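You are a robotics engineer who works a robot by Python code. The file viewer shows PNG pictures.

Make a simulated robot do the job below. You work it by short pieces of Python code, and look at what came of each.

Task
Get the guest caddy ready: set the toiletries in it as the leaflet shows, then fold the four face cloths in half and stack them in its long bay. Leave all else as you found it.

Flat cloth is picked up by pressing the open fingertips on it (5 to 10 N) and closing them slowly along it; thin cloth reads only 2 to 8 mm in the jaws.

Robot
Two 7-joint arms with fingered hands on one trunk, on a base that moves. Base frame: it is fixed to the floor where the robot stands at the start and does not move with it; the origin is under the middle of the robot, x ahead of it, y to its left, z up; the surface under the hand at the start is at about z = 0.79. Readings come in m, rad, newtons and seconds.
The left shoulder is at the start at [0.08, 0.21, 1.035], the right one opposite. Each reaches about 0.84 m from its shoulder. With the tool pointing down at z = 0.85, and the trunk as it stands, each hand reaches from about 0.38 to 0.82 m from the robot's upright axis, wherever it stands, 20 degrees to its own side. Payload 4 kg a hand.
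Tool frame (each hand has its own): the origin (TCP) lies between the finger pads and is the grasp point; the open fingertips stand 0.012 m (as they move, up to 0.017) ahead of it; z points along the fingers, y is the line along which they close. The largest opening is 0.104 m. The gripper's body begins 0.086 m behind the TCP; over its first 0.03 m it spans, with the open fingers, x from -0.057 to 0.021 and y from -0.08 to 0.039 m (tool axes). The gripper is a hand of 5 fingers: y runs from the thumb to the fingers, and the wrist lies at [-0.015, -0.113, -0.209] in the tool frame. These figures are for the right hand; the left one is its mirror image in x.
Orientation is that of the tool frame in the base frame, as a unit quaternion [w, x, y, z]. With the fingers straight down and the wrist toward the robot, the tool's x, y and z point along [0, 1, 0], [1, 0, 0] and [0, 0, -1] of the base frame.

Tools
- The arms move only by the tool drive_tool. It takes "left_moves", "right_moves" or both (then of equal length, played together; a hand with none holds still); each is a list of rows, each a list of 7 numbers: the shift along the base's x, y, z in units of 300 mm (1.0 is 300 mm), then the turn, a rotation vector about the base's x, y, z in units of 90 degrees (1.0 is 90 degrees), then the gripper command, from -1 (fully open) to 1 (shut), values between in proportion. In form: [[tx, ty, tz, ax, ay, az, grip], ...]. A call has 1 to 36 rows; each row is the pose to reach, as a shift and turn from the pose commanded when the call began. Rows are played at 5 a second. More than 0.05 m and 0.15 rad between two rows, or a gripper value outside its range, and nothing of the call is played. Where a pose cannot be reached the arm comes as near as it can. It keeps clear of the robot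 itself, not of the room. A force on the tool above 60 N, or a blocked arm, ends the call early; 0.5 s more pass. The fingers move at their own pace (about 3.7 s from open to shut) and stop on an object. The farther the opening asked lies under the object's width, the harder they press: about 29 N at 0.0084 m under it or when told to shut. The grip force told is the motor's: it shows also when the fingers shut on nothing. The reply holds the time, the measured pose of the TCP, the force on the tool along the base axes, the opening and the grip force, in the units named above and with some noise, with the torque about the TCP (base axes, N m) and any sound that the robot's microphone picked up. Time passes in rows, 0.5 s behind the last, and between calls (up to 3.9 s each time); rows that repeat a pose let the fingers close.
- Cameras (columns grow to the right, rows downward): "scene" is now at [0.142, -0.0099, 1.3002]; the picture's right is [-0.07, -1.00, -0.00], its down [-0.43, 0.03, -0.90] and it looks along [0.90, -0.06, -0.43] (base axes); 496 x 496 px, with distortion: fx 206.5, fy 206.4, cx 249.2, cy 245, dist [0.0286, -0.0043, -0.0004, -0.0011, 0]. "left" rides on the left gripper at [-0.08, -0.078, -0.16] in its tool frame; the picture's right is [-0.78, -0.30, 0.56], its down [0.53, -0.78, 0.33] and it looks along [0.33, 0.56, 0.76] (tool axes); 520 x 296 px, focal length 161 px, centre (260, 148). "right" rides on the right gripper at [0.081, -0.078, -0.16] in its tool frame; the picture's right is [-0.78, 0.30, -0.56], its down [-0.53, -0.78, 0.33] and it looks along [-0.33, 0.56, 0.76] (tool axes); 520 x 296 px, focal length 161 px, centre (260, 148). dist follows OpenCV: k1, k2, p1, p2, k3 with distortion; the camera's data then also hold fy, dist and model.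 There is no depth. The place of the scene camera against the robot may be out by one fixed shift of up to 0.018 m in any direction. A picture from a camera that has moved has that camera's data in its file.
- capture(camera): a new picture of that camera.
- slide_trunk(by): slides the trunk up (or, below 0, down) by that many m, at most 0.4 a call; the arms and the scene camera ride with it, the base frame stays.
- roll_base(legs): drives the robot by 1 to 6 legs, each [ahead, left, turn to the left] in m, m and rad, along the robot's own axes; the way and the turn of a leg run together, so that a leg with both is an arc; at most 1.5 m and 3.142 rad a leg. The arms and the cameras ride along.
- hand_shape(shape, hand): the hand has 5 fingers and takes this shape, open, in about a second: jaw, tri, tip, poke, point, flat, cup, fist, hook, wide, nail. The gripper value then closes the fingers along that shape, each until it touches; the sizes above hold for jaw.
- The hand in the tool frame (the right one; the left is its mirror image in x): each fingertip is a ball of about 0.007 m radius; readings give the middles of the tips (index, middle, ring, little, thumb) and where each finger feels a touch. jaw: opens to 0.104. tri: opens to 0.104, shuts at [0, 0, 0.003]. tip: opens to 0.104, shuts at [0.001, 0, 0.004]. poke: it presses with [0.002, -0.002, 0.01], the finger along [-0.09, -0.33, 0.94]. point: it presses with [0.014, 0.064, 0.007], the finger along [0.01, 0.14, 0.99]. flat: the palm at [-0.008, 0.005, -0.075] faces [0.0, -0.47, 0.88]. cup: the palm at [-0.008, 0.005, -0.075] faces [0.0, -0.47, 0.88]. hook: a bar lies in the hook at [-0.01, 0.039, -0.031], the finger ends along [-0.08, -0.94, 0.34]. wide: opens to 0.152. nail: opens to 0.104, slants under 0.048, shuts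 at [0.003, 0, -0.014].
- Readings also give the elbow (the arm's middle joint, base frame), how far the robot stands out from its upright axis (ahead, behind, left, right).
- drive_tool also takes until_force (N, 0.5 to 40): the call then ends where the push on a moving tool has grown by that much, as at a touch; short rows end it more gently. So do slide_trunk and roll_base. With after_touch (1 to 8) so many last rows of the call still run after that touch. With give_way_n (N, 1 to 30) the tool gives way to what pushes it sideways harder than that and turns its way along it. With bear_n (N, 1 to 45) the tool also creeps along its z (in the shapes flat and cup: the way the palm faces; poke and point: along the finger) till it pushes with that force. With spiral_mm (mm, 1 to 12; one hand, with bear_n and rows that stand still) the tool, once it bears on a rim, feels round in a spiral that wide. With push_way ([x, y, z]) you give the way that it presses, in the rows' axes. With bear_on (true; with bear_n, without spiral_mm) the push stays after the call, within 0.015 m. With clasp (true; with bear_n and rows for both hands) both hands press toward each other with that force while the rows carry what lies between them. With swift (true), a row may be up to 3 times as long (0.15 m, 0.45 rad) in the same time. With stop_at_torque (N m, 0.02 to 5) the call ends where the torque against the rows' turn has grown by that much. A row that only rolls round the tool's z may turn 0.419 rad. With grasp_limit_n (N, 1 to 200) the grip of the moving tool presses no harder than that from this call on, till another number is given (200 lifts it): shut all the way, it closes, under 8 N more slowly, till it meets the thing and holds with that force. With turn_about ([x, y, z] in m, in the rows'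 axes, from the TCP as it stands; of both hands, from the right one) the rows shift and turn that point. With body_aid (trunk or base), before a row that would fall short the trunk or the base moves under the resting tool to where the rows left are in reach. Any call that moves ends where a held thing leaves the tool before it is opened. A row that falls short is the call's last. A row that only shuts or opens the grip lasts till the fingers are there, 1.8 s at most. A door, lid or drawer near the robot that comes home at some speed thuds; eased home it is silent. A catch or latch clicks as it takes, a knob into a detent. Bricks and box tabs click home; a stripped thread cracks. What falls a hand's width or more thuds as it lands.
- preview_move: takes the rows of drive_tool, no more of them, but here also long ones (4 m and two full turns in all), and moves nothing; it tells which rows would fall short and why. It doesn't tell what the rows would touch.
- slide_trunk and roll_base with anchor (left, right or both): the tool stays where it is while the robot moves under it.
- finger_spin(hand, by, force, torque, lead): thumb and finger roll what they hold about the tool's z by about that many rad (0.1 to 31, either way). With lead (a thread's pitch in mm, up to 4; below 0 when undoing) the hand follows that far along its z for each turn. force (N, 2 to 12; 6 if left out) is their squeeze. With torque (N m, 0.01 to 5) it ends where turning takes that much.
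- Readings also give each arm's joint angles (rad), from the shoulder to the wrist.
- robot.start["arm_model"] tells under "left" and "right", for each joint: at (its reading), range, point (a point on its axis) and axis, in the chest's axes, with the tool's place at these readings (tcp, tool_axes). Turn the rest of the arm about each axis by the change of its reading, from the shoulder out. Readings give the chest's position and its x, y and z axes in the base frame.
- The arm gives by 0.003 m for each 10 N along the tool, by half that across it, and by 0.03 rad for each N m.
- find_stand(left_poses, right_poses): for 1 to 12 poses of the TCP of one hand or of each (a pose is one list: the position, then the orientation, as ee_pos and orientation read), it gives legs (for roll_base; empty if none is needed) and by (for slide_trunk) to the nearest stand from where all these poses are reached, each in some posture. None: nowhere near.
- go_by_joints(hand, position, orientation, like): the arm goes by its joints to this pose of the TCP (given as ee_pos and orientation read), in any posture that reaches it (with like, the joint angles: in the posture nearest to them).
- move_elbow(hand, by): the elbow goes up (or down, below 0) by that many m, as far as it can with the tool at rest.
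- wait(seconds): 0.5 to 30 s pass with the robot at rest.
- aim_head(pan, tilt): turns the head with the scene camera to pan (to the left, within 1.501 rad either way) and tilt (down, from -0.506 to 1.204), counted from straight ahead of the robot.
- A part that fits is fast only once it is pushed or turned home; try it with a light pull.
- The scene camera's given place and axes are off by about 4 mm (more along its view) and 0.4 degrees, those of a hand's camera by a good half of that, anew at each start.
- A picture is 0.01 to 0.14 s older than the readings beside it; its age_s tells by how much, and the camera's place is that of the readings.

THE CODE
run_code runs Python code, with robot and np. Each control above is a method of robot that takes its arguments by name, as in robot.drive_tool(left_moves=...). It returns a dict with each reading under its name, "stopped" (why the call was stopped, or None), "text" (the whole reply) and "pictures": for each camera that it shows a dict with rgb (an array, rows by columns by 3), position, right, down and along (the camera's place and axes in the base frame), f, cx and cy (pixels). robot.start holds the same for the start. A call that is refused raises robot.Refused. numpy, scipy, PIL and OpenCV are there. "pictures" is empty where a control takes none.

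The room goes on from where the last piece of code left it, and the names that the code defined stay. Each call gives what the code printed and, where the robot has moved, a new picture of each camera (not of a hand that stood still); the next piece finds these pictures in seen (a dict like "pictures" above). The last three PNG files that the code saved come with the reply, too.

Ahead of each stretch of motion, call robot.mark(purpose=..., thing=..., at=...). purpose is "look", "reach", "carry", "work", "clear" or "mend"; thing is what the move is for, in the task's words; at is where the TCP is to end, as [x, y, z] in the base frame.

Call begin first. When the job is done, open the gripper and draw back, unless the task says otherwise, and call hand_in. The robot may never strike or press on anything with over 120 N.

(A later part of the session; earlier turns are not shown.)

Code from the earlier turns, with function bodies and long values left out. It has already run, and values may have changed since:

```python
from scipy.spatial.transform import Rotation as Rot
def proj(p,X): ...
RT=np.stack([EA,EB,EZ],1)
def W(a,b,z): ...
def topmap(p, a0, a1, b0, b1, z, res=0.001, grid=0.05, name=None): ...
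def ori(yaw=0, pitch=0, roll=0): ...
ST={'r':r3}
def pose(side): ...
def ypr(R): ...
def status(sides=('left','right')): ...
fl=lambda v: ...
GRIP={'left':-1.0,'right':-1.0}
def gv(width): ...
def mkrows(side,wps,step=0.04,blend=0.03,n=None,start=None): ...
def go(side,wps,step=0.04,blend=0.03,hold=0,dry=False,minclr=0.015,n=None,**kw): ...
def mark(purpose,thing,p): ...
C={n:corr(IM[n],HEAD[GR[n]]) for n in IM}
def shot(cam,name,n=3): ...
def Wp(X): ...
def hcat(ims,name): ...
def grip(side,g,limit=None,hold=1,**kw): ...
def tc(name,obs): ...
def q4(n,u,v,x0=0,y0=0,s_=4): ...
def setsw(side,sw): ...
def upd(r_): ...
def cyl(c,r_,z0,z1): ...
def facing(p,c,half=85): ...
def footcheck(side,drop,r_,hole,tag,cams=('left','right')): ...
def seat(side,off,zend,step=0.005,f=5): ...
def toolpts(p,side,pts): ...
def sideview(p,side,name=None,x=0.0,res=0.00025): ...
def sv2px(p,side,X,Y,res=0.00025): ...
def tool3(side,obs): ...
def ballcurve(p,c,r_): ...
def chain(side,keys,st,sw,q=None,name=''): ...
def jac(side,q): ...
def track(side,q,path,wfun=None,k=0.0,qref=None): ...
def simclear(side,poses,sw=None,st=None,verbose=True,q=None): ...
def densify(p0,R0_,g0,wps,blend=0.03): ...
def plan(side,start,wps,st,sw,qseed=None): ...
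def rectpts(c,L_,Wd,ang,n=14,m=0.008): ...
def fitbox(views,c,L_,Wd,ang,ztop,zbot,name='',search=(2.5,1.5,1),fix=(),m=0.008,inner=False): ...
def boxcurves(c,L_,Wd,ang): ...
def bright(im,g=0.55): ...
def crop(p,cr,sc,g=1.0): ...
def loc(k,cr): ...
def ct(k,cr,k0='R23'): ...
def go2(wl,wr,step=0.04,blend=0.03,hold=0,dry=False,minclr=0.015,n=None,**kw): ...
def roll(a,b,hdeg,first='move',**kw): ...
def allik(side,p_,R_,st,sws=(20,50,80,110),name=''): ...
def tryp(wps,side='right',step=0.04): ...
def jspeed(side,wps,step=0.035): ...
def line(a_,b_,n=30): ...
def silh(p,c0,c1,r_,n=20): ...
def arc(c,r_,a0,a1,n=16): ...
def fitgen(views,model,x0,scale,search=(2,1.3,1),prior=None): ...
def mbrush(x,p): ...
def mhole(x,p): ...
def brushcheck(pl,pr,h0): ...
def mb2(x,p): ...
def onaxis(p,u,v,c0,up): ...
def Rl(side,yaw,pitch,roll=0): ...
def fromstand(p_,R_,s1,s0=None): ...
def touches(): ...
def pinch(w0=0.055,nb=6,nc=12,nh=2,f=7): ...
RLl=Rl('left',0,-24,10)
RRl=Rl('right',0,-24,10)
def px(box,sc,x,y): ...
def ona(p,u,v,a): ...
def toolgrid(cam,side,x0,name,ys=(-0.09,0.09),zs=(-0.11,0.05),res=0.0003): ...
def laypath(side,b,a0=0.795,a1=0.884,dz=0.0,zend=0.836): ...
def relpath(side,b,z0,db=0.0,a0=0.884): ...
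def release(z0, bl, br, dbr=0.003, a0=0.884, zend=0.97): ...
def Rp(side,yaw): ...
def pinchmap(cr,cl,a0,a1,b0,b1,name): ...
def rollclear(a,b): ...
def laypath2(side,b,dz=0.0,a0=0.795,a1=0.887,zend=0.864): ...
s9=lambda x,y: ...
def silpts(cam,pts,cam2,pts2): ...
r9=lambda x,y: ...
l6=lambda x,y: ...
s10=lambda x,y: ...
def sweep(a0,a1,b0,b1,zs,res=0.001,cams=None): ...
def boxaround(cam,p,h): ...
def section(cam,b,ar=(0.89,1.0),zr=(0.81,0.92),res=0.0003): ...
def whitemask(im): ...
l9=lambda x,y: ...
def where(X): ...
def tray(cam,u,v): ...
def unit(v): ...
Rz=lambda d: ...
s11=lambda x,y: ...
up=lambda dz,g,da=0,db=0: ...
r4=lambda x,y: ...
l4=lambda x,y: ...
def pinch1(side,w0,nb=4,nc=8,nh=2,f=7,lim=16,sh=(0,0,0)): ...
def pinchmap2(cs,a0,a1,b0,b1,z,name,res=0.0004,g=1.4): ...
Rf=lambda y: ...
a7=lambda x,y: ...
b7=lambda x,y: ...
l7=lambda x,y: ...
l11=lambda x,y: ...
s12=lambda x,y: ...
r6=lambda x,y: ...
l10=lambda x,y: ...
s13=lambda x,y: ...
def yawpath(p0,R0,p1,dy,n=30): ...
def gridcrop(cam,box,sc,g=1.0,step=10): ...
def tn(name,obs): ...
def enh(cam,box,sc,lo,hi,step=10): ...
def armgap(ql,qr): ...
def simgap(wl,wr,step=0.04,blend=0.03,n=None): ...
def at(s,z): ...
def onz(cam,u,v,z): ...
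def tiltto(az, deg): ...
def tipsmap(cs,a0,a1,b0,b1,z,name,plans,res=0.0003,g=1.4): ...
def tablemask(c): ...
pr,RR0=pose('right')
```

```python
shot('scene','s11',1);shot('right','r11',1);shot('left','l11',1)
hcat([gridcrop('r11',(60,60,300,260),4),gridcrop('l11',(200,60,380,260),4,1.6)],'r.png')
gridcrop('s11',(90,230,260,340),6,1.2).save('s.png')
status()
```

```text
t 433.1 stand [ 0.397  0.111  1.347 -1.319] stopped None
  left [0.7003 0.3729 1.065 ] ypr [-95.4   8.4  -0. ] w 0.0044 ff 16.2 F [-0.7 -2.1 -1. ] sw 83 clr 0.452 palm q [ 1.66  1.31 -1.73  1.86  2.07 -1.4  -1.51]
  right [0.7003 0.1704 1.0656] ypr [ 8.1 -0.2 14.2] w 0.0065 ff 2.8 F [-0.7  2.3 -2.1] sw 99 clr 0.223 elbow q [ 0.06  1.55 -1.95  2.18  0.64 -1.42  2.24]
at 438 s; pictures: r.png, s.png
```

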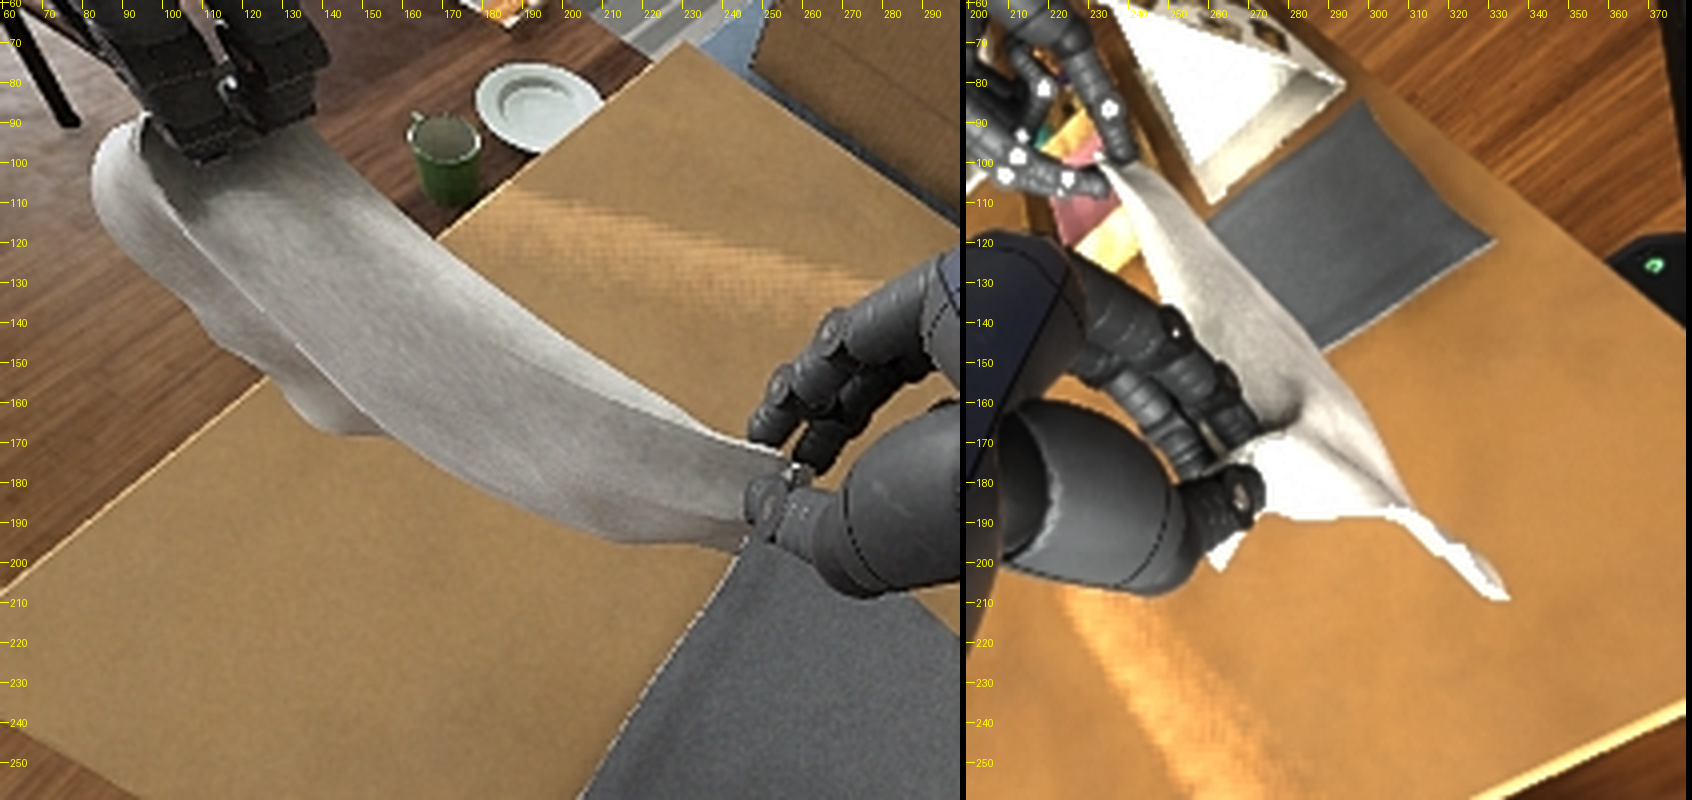

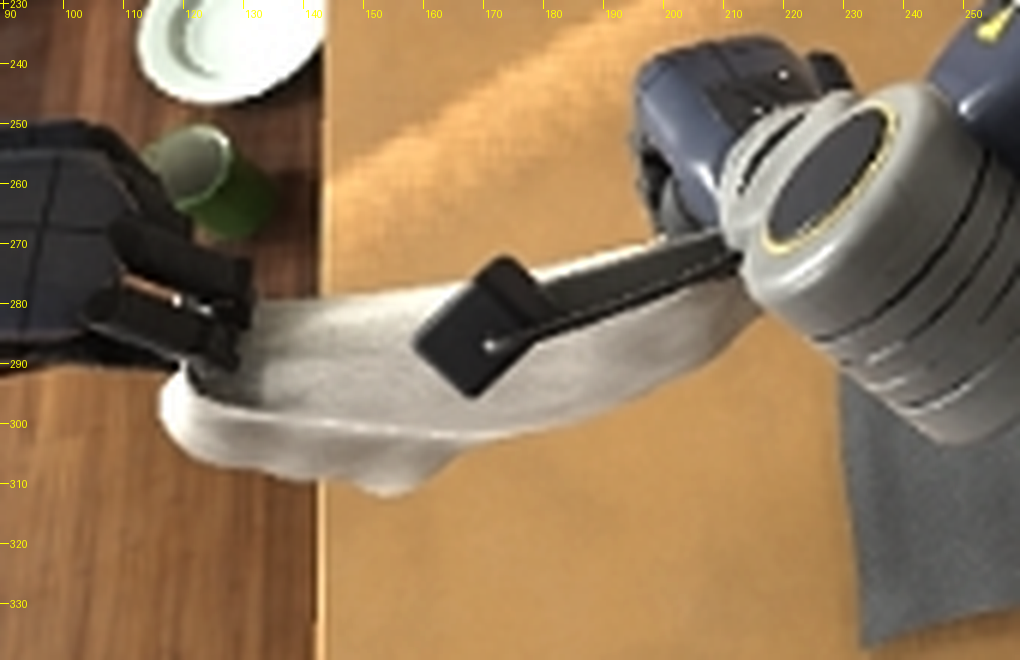

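```python
tn('K2',[('l11',334,209),('s11',153,312)]);tn('K2',[('l11',334,209),('r11',140,167)])
pl,RL0=pose('left');pr,RR0=pose('right')
bl,br=0.383,0.186
wl=[((0.695,bl-0.003,1.025),None,None),((0.73,bl,0.985),ori(-90,6,0),None),((0.89,bl,0.85),ori(-72,2,0),None),((0.912,bl,0.815),ori(-68,2,0),None)]
wr=[((0.695,br-0.003,1.025),None,None),((0.73,br,0.985),None,None),((0.89,br,0.85),Rz(4)@Rl('right',0,0,12),None),((0.912,br,0.815),Rz(3)@Rl('right',0,0,11),None)]
a_=mkrows('left',wl,0.02,0.02,22)[1];b_=mkrows('right',wr,0.02,0.02,22)[1];print(np.round([np.linalg.norm(x[0]-y[0]) for x,y in zip(a_,b_)],3))
simgap(wl,wr,step=0.02,blend=0.02,n=22);go2(wl,wr,step=0.02,blend=0.02,n=22,dry=True)
```

```text
K2             [0.6779 0.3801 0.8568] [0.4 0.4]
K2             [0.6802 0.3737 0.8337] [0.4 0.4]
[0.202 0.2   0.198 0.197 0.197 0.197 0.197 0.197 0.197 0.197 0.197 0.197 0.197 0.197 0.197 0.197 0.197 0.197 0.197 0.197 0.197 0.197]
  arm gap min 0.114 palm-palm at row 7/22; end 0.117 palm-palm
  sim left sw end 78 min clr 0.450 palm (row 0/22), end clr 0.527, err 0.000 q end [ 0.9   0.9  -1.64  0.72  1.94 -0.95 -1.66]
  sim right sw end 113 min clr 0.110 elbow (row 21/22), end clr 0.110, err 0.000 q end [-0.14  1.12 -2.23  0.93  0.51 -0.61  2.05]
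  preview: 22 rows every row is in reach
left fingertips at the last pose, as now bent (base frame): [[0.976, 0.096, 0.811], [0.993, 0.1, 0.812], [1.007, 0.117, 0.881], [1.019, 0.119, 0.885], [0.98, 0.114, 0.813]]
right fingertips at the last pose, as now bent (base frame): [[0.94, -0.076, 0.813], [0.936, -0.093, 0.81], [0.912, -0.116, 0.869], [0.908, -0.128, 0.871], [0.919, -0.079, 0.812]]
  NOT MOVED
at 438 s; pictures: scene
```

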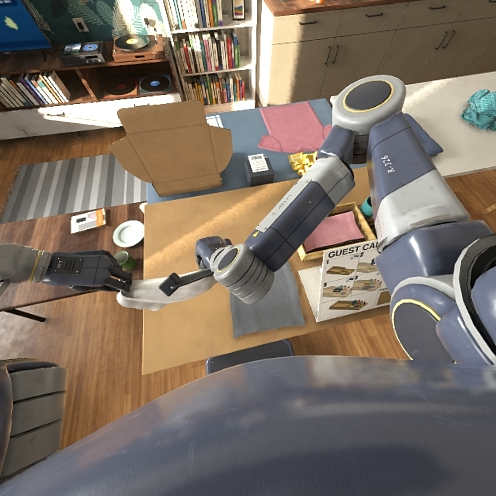

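```python
mark('mend','white face cloth',(0.912,br,0.815))
go2(wl,wr,step=0.02,blend=0.02,n=22,hold=1)
shot('scene','s12',6);shot('right','r12',4);shot('left','l12',4)
hcat([gridcrop('r12',(0,60,320,296),3,1.2,20),gridcrop('l12',(200,0,520,296),3,1.8,20)],'r.png')
hcat([bright(topmap(C[c],0.62,1.0,0.10,0.46,0.793,res=0.0006,grid=0.05),1.5) for c in ('s12','r12','l12')],'m.png')
```

```text
sim left sw end 78 min clr 0.450 palm (row 0/22), end clr 0.527, err 0.000 q end [ 0.9   0.9  -1.64  0.72  1.94 -0.95 -1.66]
  sim right sw end 113 min clr 0.110 elbow (row 21/22), end clr 0.110, err 0.000 q end [-0.14  1.12 -2.23  0.93  0.51 -0.61  2.05]
t 443.9 stand [ 0.399  0.11   1.347 -1.319] stopped None
  left [0.9124 0.3827 0.8157] ypr [-68.    1.7   0. ] w 0.0044 ff 15.8 F [-2.2 -1.2 -0.4] sw 77 clr 0.526 upper q [ 0.92  0.9  -1.63  0.74  1.91 -0.95 -1.64]
  right [0.912  0.1843 0.8147] ypr [ 3.1  0.3 11.2] w 0.0065 ff 1.2 F [-1.4 -0.5 -1.3] sw 107 clr 0.097 elbow q [-0.11  1.09 -2.16  0.95  0.45 -0.64  2.01]
at 444 s; pictures: scene, right, left, r.png, m.png
```

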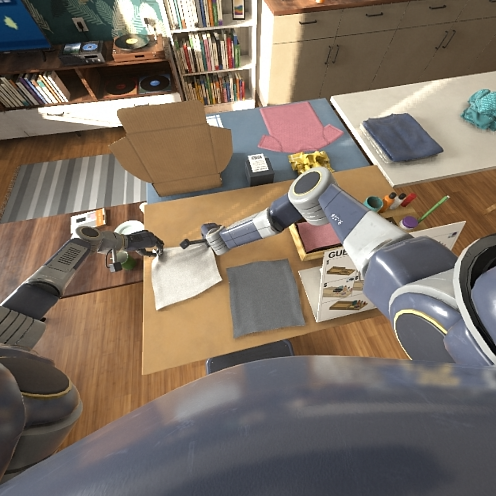

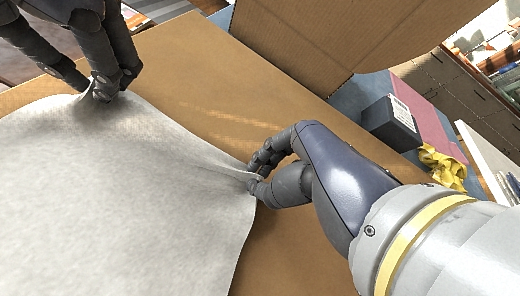

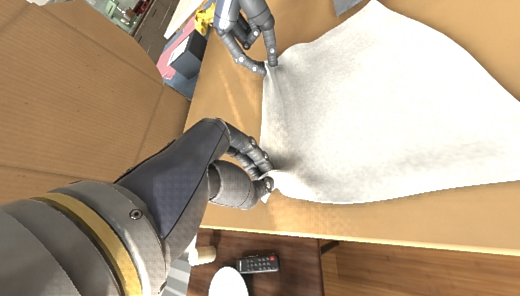

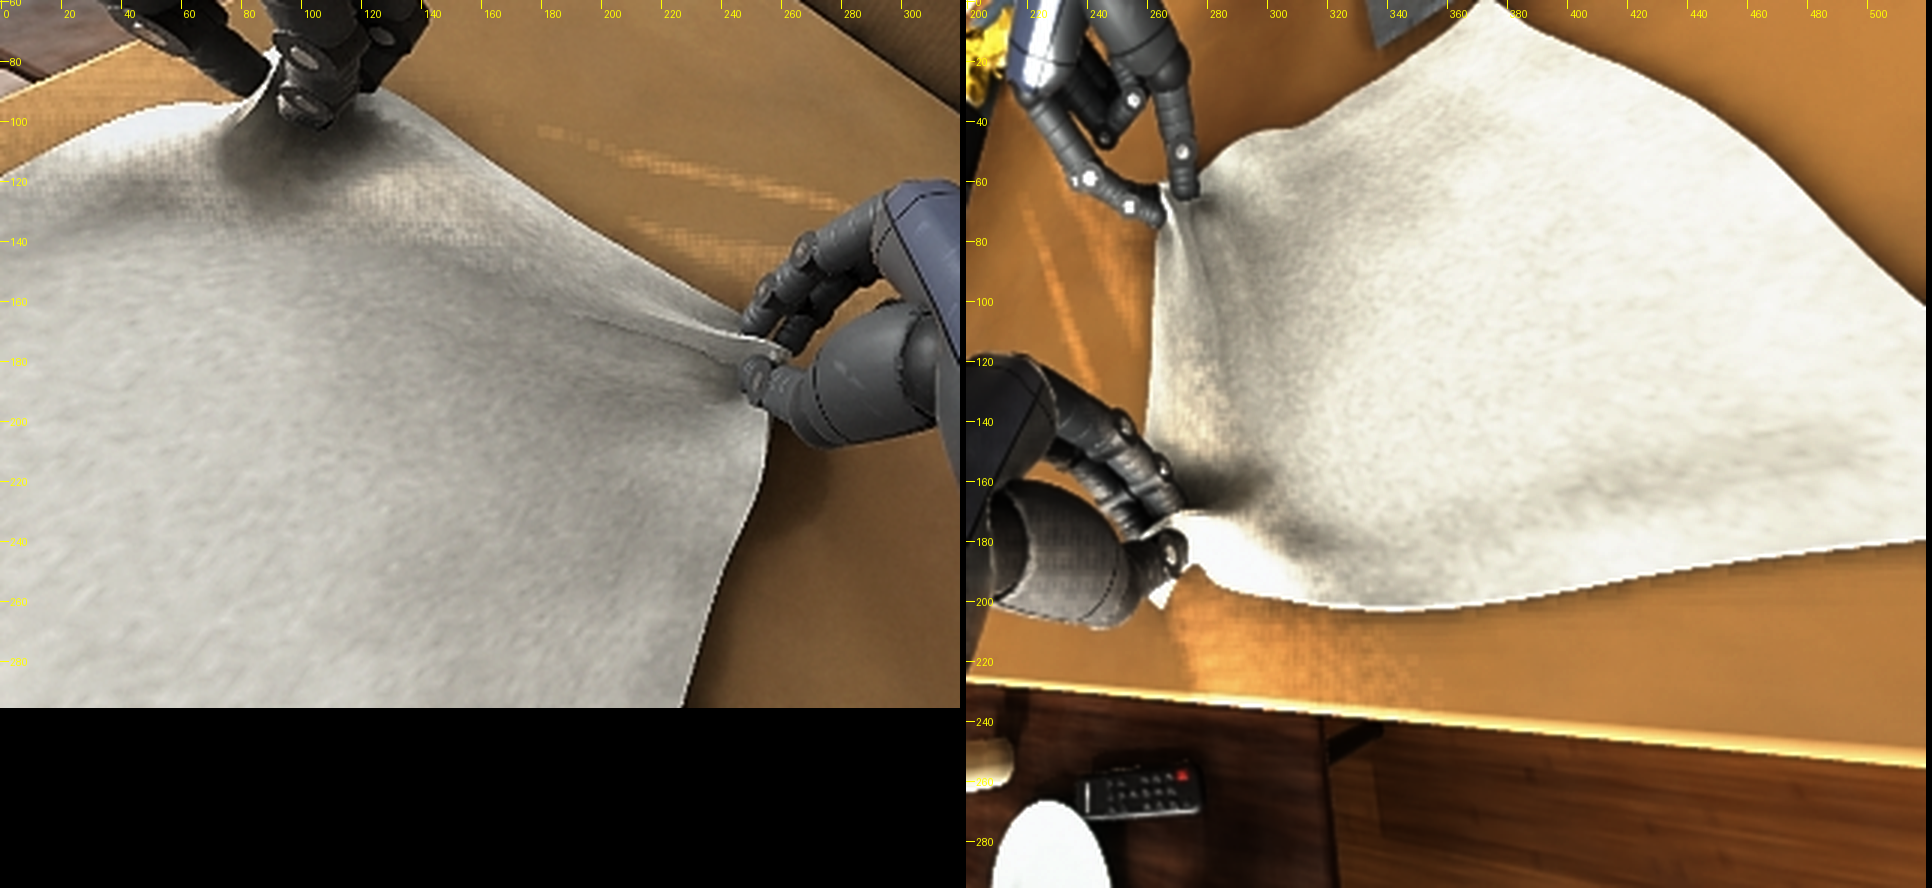

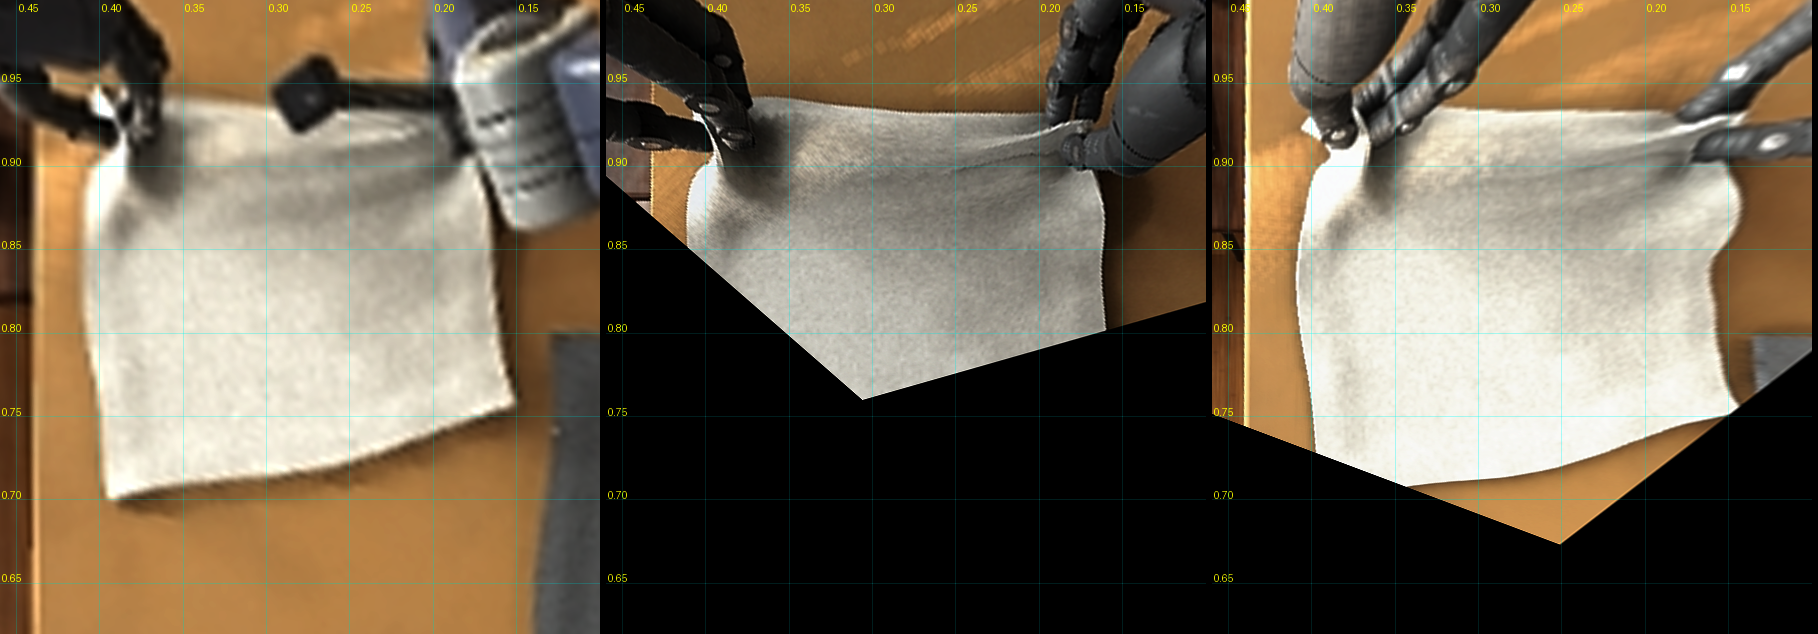

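```python
def keyrows(side,keys):
    p0,R0=pose(side);keys=[(0,p0,R0,GRIP[side])]+[(k[0],np.array(k[1],float),R0 if k[2] is None else k[2],k[3]) for k in keys]
    t=[k[0] for k in keys];X=np.array([np.r_[k[1],Rot.from_matrix(k[2]@R0.T).as_rotvec(),k[3]] for k in keys])
    Y=np.stack([np.interp(np.arange(1,t[-1]+1),t,X[:,j]) for j in range(7)],1)
    return [fl(np.r_[RT@(y[:3]-p0)/0.3,RT@y[3:6]/(np.pi/2),y[6]]) for y in Y],[(y[:3],Rot.from_rotvec(y[3:6]).as_matrix()@R0) for y in Y]
def gokeys(K,dry=False,**kw):
    out={};c=1
    for s,k in K.items():
        out[s+'_moves'],poses=keyrows(s,k);c=min(c,simclear(s,poses))
    pv=robot.preview_move(**out);bad='would fall short' in pv['text']
    if dry or bad or c<0.015: print(pv['text'][:300],'\n  NOT MOVED');return None
    rr=upd(robot.drive_tool(**out,**kw))
    for s in K: GRIP[s]=out[s+'_moves'][-1][6]
    status(tuple(K));return rr
pl,RL0=pose('left');pr,RR0=pose('right')
K={'left':[(2,pl+(0,0,-0.003),None,gv(0.012)),(6,pl+(0,0,0.0),None,gv(0.036)),(8,pl+(-0.002,0,0.02),None,gv(0.046)),(10,pl+(-0.012,0,0.045),Rz(8)@RL0,gv(0.055))],
   'right':[(2,pr+(0,0,-0.003),None,gv(0.012)),(6,pr+(0,0,0.0),None,gv(0.036)),(8,pr+(-0.002,0,0.02),None,gv(0.046)),(10,pr+(-0.012,0,0.045),Rz(3)@RR0,gv(0.055))]}
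mark('clear','white face cloth',pr+(-0.012,0,0.045))
gokeys(K,grasp_limit_n=16)
shot('scene','s13',6);shot('right','r13',4);shot('left','l13',4)
hcat([gridcrop('r13',(0,60,320,296),3,1.2,20),gridcrop('l13',(200,0,520,296),3,1.8,20)],'r.png')
hcat([bright(topmap(C[c],0.62,1.0,0.10,0.46,0.793,res=0.0006,grid=0.05),1.5) for c in ('s13','r13','l13')],'m.png')
```

```text
sim left sw end 78 min clr 0.526 upper (row 9/10), end clr 0.526, err 0.000 q end [ 1.11  0.96 -1.74  1.06  1.8  -0.85 -1.32]
  sim right sw end 108 min clr 0.094 elbow (row 1/10), end clr 0.126, err 0.000 q end [-0.03  1.19 -2.17  1.15  0.48 -0.7   1.97]
t 447.2 stand [ 0.398  0.111  1.347 -1.319] stopped None
  left [0.8999 0.383  0.8607] ypr [-59.9   1.6   0. ] w 0.053 ff 0.1 F [-1.5 -0.9 -1.4] sw 79 clr 0.527 upper q [ 1.12  0.97 -1.76  1.07  1.81 -0.84 -1.32]
  right [0.9002 0.184  0.8597] ypr [ 5.6  0.2 10.7] w 0.0536 ff 0.0 F [ 0.6 -1.2 -0.9] sw 108 clr 0.128 elbow q [-0.04  1.2  -2.17  1.15  0.49 -0.72  1.97]
at 447 s; pictures: scene, right, left, r.png, m.png
```

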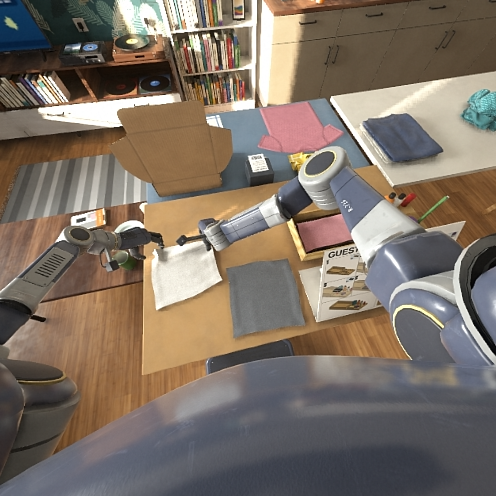

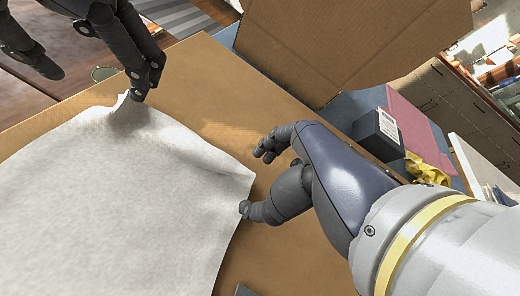

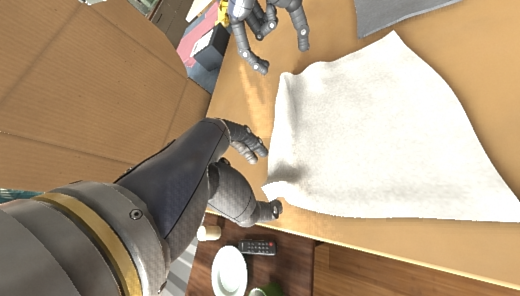

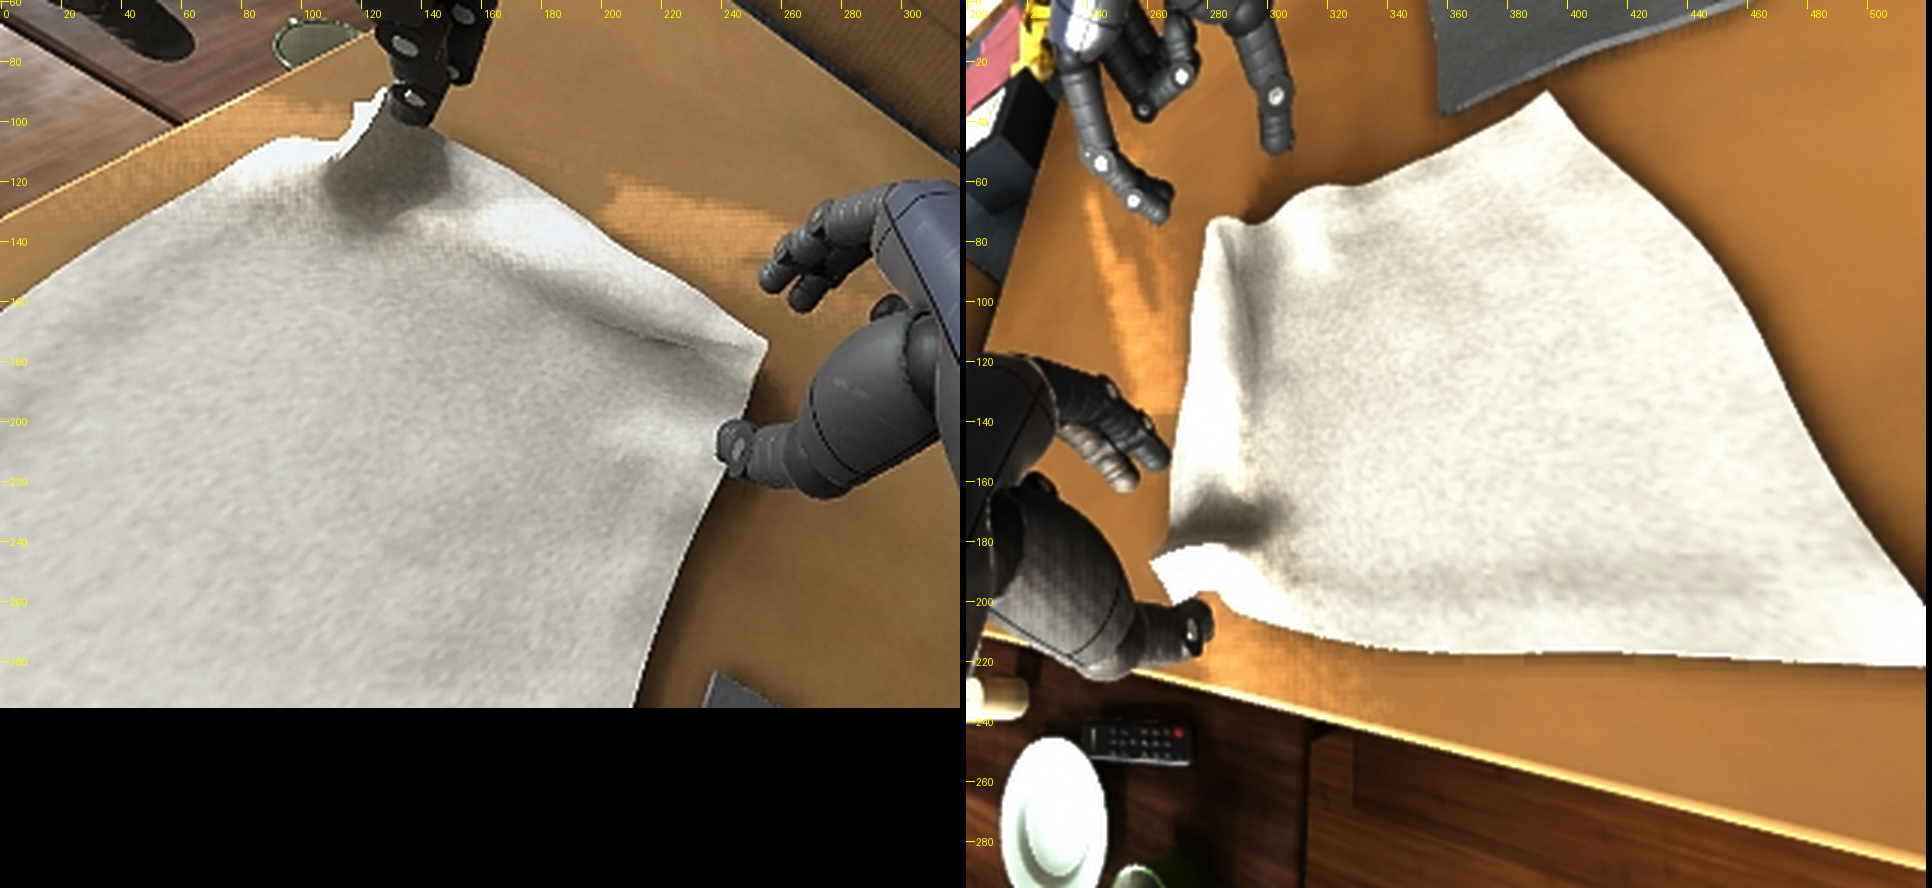

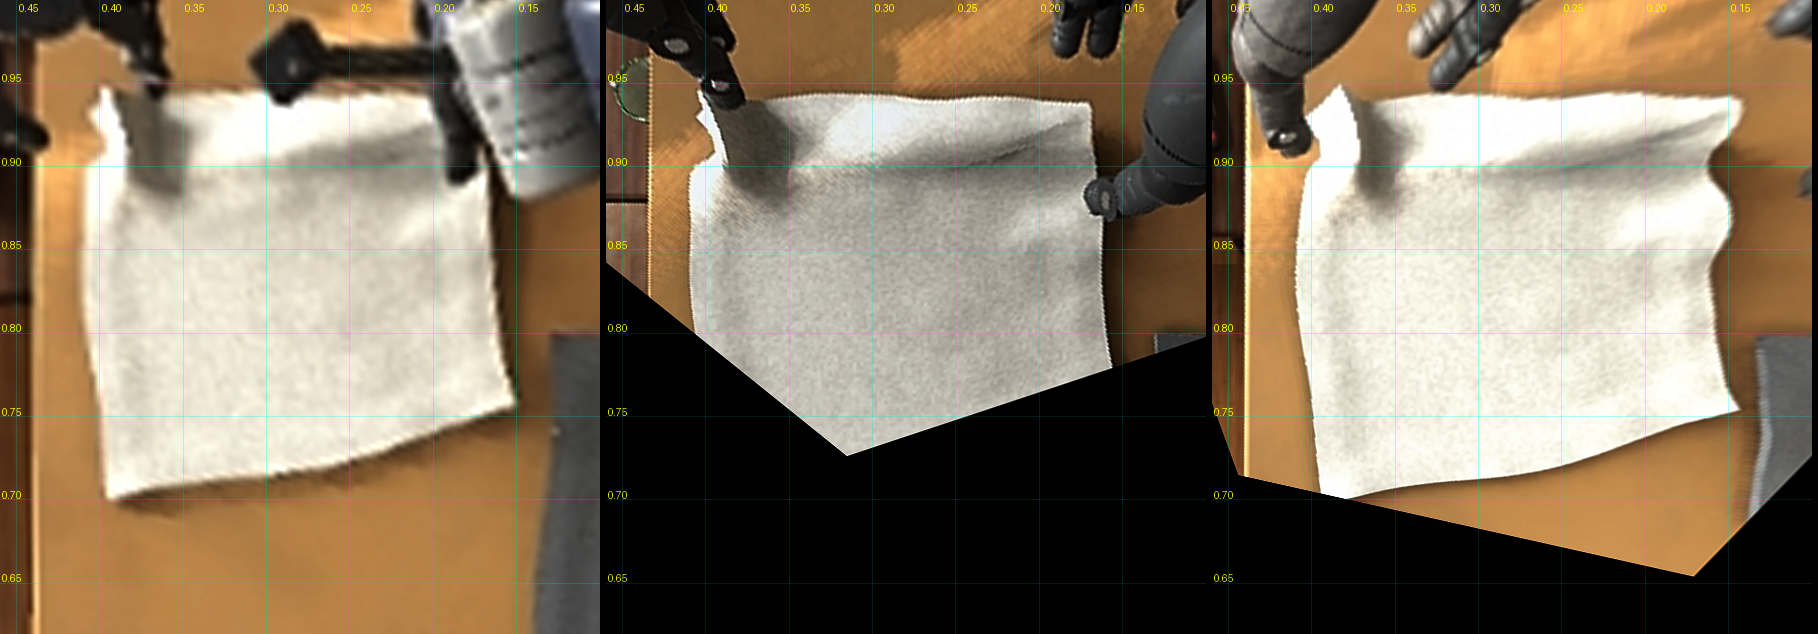

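```python
tn('K1',[('s13',221.5,280.5),('l13',393,30.5)])
for uv in [(393,30.5),(410,51),(440,77),(460,105),(480,148),(500,178),(519,200)]: print('near',np.round(onz('l13',*uv,0.793),4))
for uv in [(519,222),(480,219),(440,217.5),(400,217),(360,217),(330,214),(300,207)]: print('left',np.round(onz('l13',*uv,0.793),4))
for uv in [(211,295),(217,268),(228,243),(240,218),(247,196)]: print('right',np.round(onz('r13',*uv,0.795),4))
PL=np.array([0.8275,0.379,0.813]);PR=np.array([0.8655,0.1905,0.813])
tipsmap(['s13','r13','l13'],0.68,0.98,0.12,0.44,0.793,'m.png',[('left',PL,Rp('left',9),0.05),('right',PR,Rp('right',12),0.045)],res=0.0005,g=1.6)
print(ypr(RLl),ypr(RRl))
```

```text
K1             [0.7538 0.1522 0.7976] [1.8 1.8]
near [0.7546 0.1455 0.793 ]
near [0.742  0.1939 0.793 ]
near [0.7229 0.2457 0.793 ]
near [0.715  0.2859 0.793 ]
near [0.7113 0.3337 0.793 ]
near [0.7061 0.3613 0.793 ]
near [0.7007 0.3785 0.793 ]
left [0.7044 0.3951 0.793 ]
left [0.7233 0.3961 0.793 ]
left [0.7464 0.3986 0.793 ]
left [0.7745 0.4027 0.793 ]
left [0.809  0.4081 0.793 ]
left [0.8404 0.4097 0.793 ]
left [0.879  0.4064 0.793 ]
right [0.7803 0.1565 0.795 ]
right [0.8039 0.1632 0.795 ]
right [0.8317 0.1638 0.795 ]
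right [0.8651 0.1632 0.795 ]
right [0.8973 0.1677 0.795 ]
[  0. -24. -10.] [ -0. -24.  10.]
at 447 s; pictures: m.png
```

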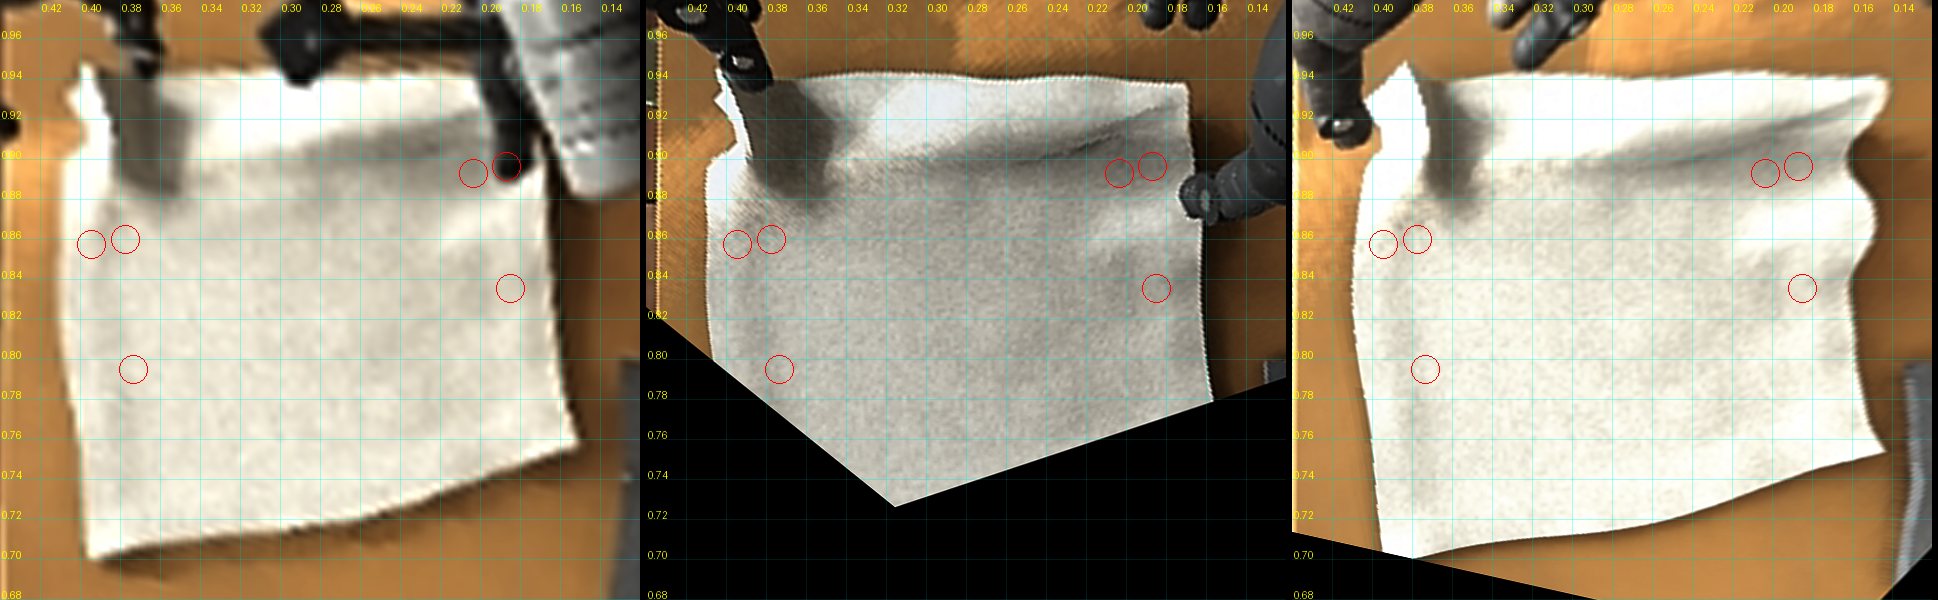

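```python
PL=np.array([0.8265,0.378,0.813]);PR=np.array([0.865,0.1905,0.813]);g0=gv(0.048)
wl=[((0.855,0.38,0.862),ori(-15,1.5,-7),gv(0.05)),((0.829,0.378,0.838),Rp('left',9),g0),(PL,Rp('left',9),g0)]
wr=[((0.872,0.188,0.852),Rp('right',11),g0),((0.866,0.1905,0.83),Rp('right',12),g0),(PR,Rp('right',12),g0)]
simgap(wl,wr,step=0.036,blend=0.015)
mark('reach','white face cloth',PR)
go2(wl,wr,step=0.036,blend=0.015)
shot('scene','s14',3);shot('right','r14',3);shot('left','l14',3)
pinchmap2(['r14','l14'],0.68,0.98,0.12,0.44,0.793,'m.png',res=0.0005,g=1.6)
```

```text
arm gap min 0.025 cam-cam at row 11/13; end 0.026 cam-cam
  sim left sw end 51 min clr 0.423 cam (row 11/13), end clr 0.425, err 0.003 q end [ 1.85  0.56 -2.15  1.51  0.31 -0.54  0.55]
  sim right sw end 106 min clr 0.092 elbow (row 12/13), end clr 0.092, err 0.000 q end [-0.06  1.07 -2.21  1.1   0.28 -0.66  2.04]
t 450.1 stand [ 0.398  0.11   1.347 -1.319] stopped None
  left [0.8267 0.3781 0.8128] ypr [ 9.   1.5 -9.8] w 0.0481 ff 0.0 F [-1.5 -0.6 -0.6] sw 58 clr 0.427 cam q [ 1.77  0.64 -2.17  1.51  0.26 -0.52  0.72]
  right [0.8647 0.1913 0.8129] ypr [12.2  1.2 10.1] w 0.0481 ff 0.1 F [-0.7 -1.1 -1. ] sw 102 clr 0.083 elbow q [-0.04  1.05 -2.16  1.1   0.28 -0.67  1.98]
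at 450 s; pictures: scene, right, left, m.png
```

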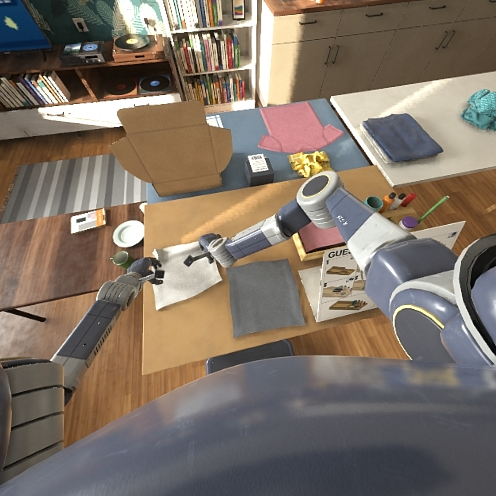

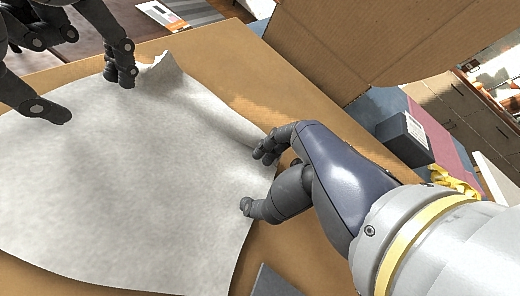

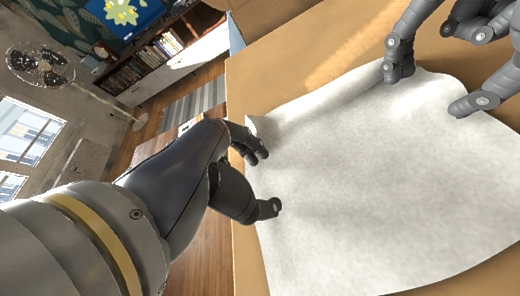

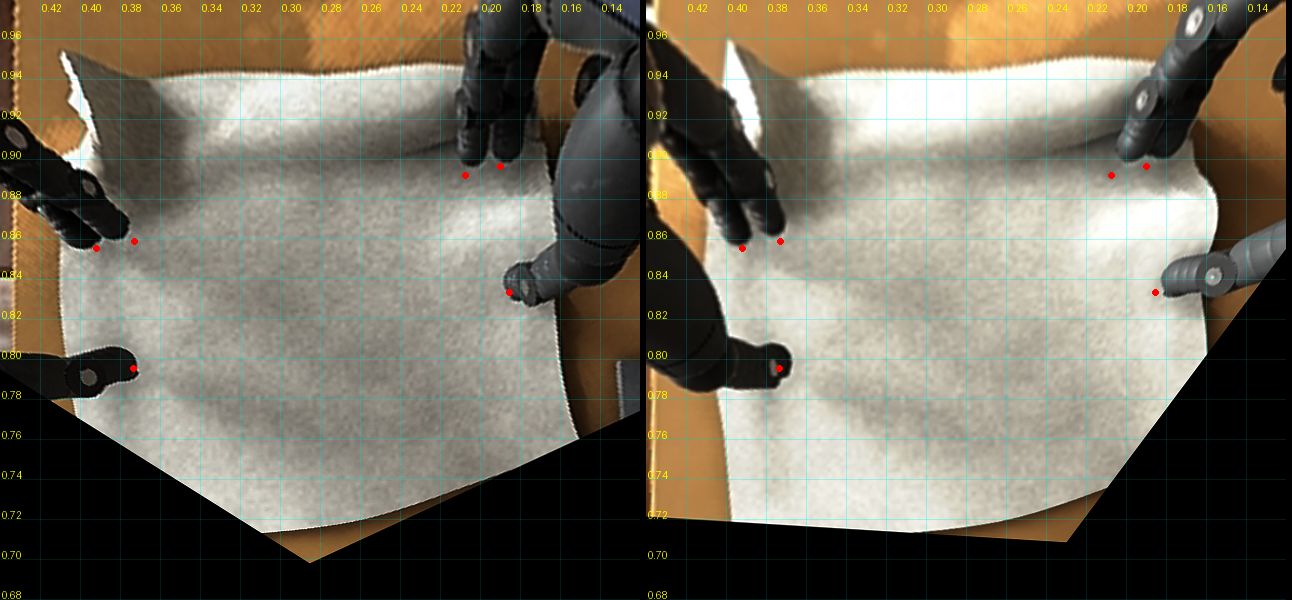

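```python
mark('reach','white face cloth',PR-(0,0,0.01))
pinch(w0=0.048,nb=5,nc=10,nh=2,f=6.5)
shot('right','r15',3);shot('left','l15',3)
hcat([gridcrop('r15',(0,0,340,296),3,1.2,20),gridcrop('l15',(200,0,520,296),3,1.8,20)],'r.png')
```

```text
t 456.2 stand [ 0.397  0.11   1.347 -1.319] stopped None
  left [0.829  0.3758 0.8029] ypr [ 8.9  2.  -9.7] w 0.0148 ff 16.0 F [0.7 1.4 7.2] sw 57 clr 0.426 cam q [ 1.76  0.61 -2.16  1.47  0.24 -0.49  0.72]
  right [0.8683 0.1932 0.8038] ypr [12.3  2.  10.1] w 0.0135 ff 16.0 F [5.2 1.3 6.8] sw 101 clr 0.074 elbow q [-0.06  1.02 -2.14  1.04  0.24 -0.65  1.99]
at 456 s; pictures: scene, right, left, r.png
```

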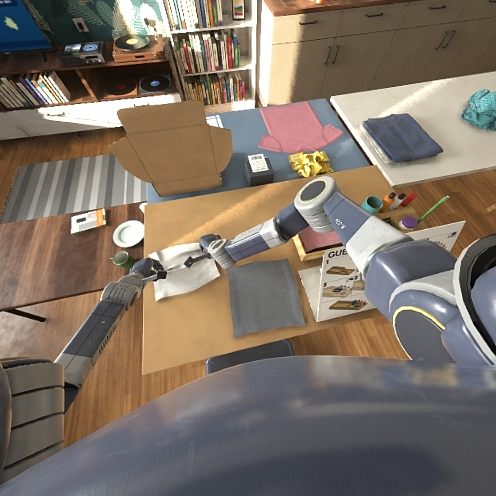

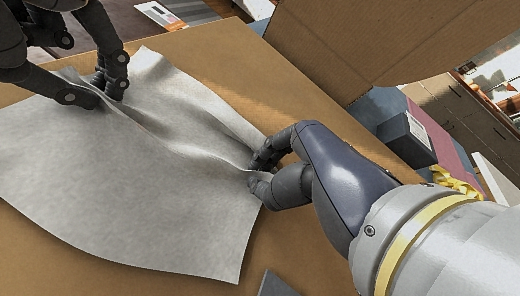

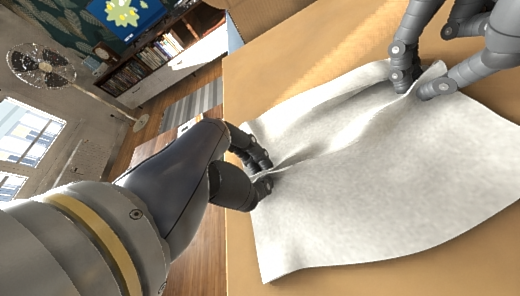

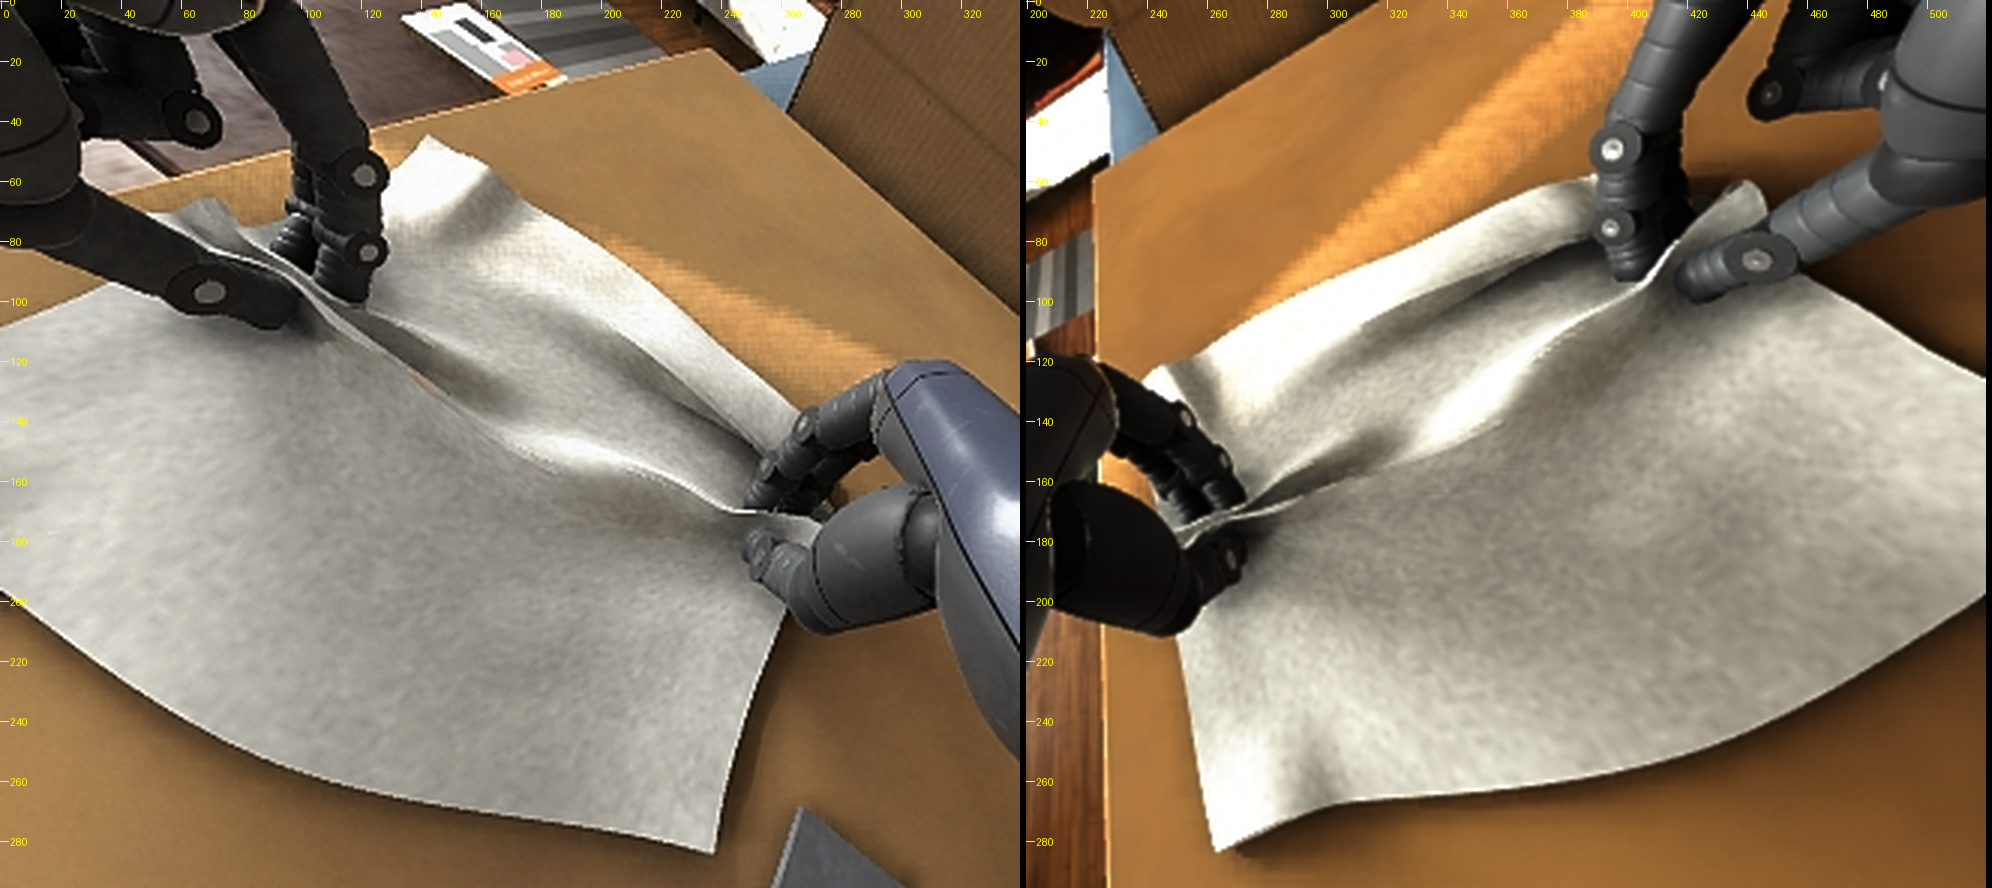

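```python
pl,RL0=pose('left');pr,RR0=pose('right')
wl=[(pl+(0,0,0.03),None,None),(pl+(-0.004,0,0.135),None,None),((0.85,0.29,0.985),Rz(4)@Rl('left',0,-12,10),None),((0.88,0.203,1.0),RLl,None)]
wr=[(pr+(0,0,0.03),None,None),(pr+(-0.004,0,0.135),None,None),((0.868,0.105,0.985),Rz(6)@Rl('right',0,-12,10),None),((0.88,0.017,1.0),RRl,None)]
a_=mkrows('left',wl,0.025,0.02,20)[1];b_=mkrows('right',wr,0.025,0.02,20)[1];print(np.round([np.linalg.norm(x[0]-y[0]) for x,y in zip(a_,b_)],3))
simgap(wl,wr,step=0.025,blend=0.02,n=20);go2(wl,wr,step=0.025,blend=0.02,n=20,dry=True)
```

```text
[0.187 0.187 0.187 0.187 0.187 0.187 0.187 0.186 0.185 0.185 0.184 0.184 0.184 0.184 0.185 0.185 0.185 0.185 0.186 0.186]
  arm gap min 0.016 cam-cam at row 15/20; end 0.017 cam-cam
  sim left sw end 57 min clr 0.342 cam (row 19/20), end clr 0.342, err 0.000 q end [ 0.65  0.97 -1.37  1.55  0.88 -1.46  0.9 ]
  sim right sw end 113 min clr 0.078 elbow (row 0/20), end clr 0.192, err 0.000 q end [ 0.49  1.61 -2.05  1.5   1.51 -0.85  1.13]
  preview: 20 rows every row is in reach
left fingertips at the last pose, as now bent (base frame): [[0.907, -0.067, 0.99], [0.912, -0.051, 0.988], [0.929, -0.027, 1.053], [0.933, -0.014, 1.057], [0.893, -0.055, 0.999]]
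right fingertips at the last pose, as now bent (base frame): [[0.856, -0.227, 0.991], [0.854, -0.243, 0.986], [0.855, -0.273, 1.052], [0.852, -0.286, 1.055], [0.841, -0.229, 0.999]]
  NOT MOVED
at 456 s; pictures: scene
```

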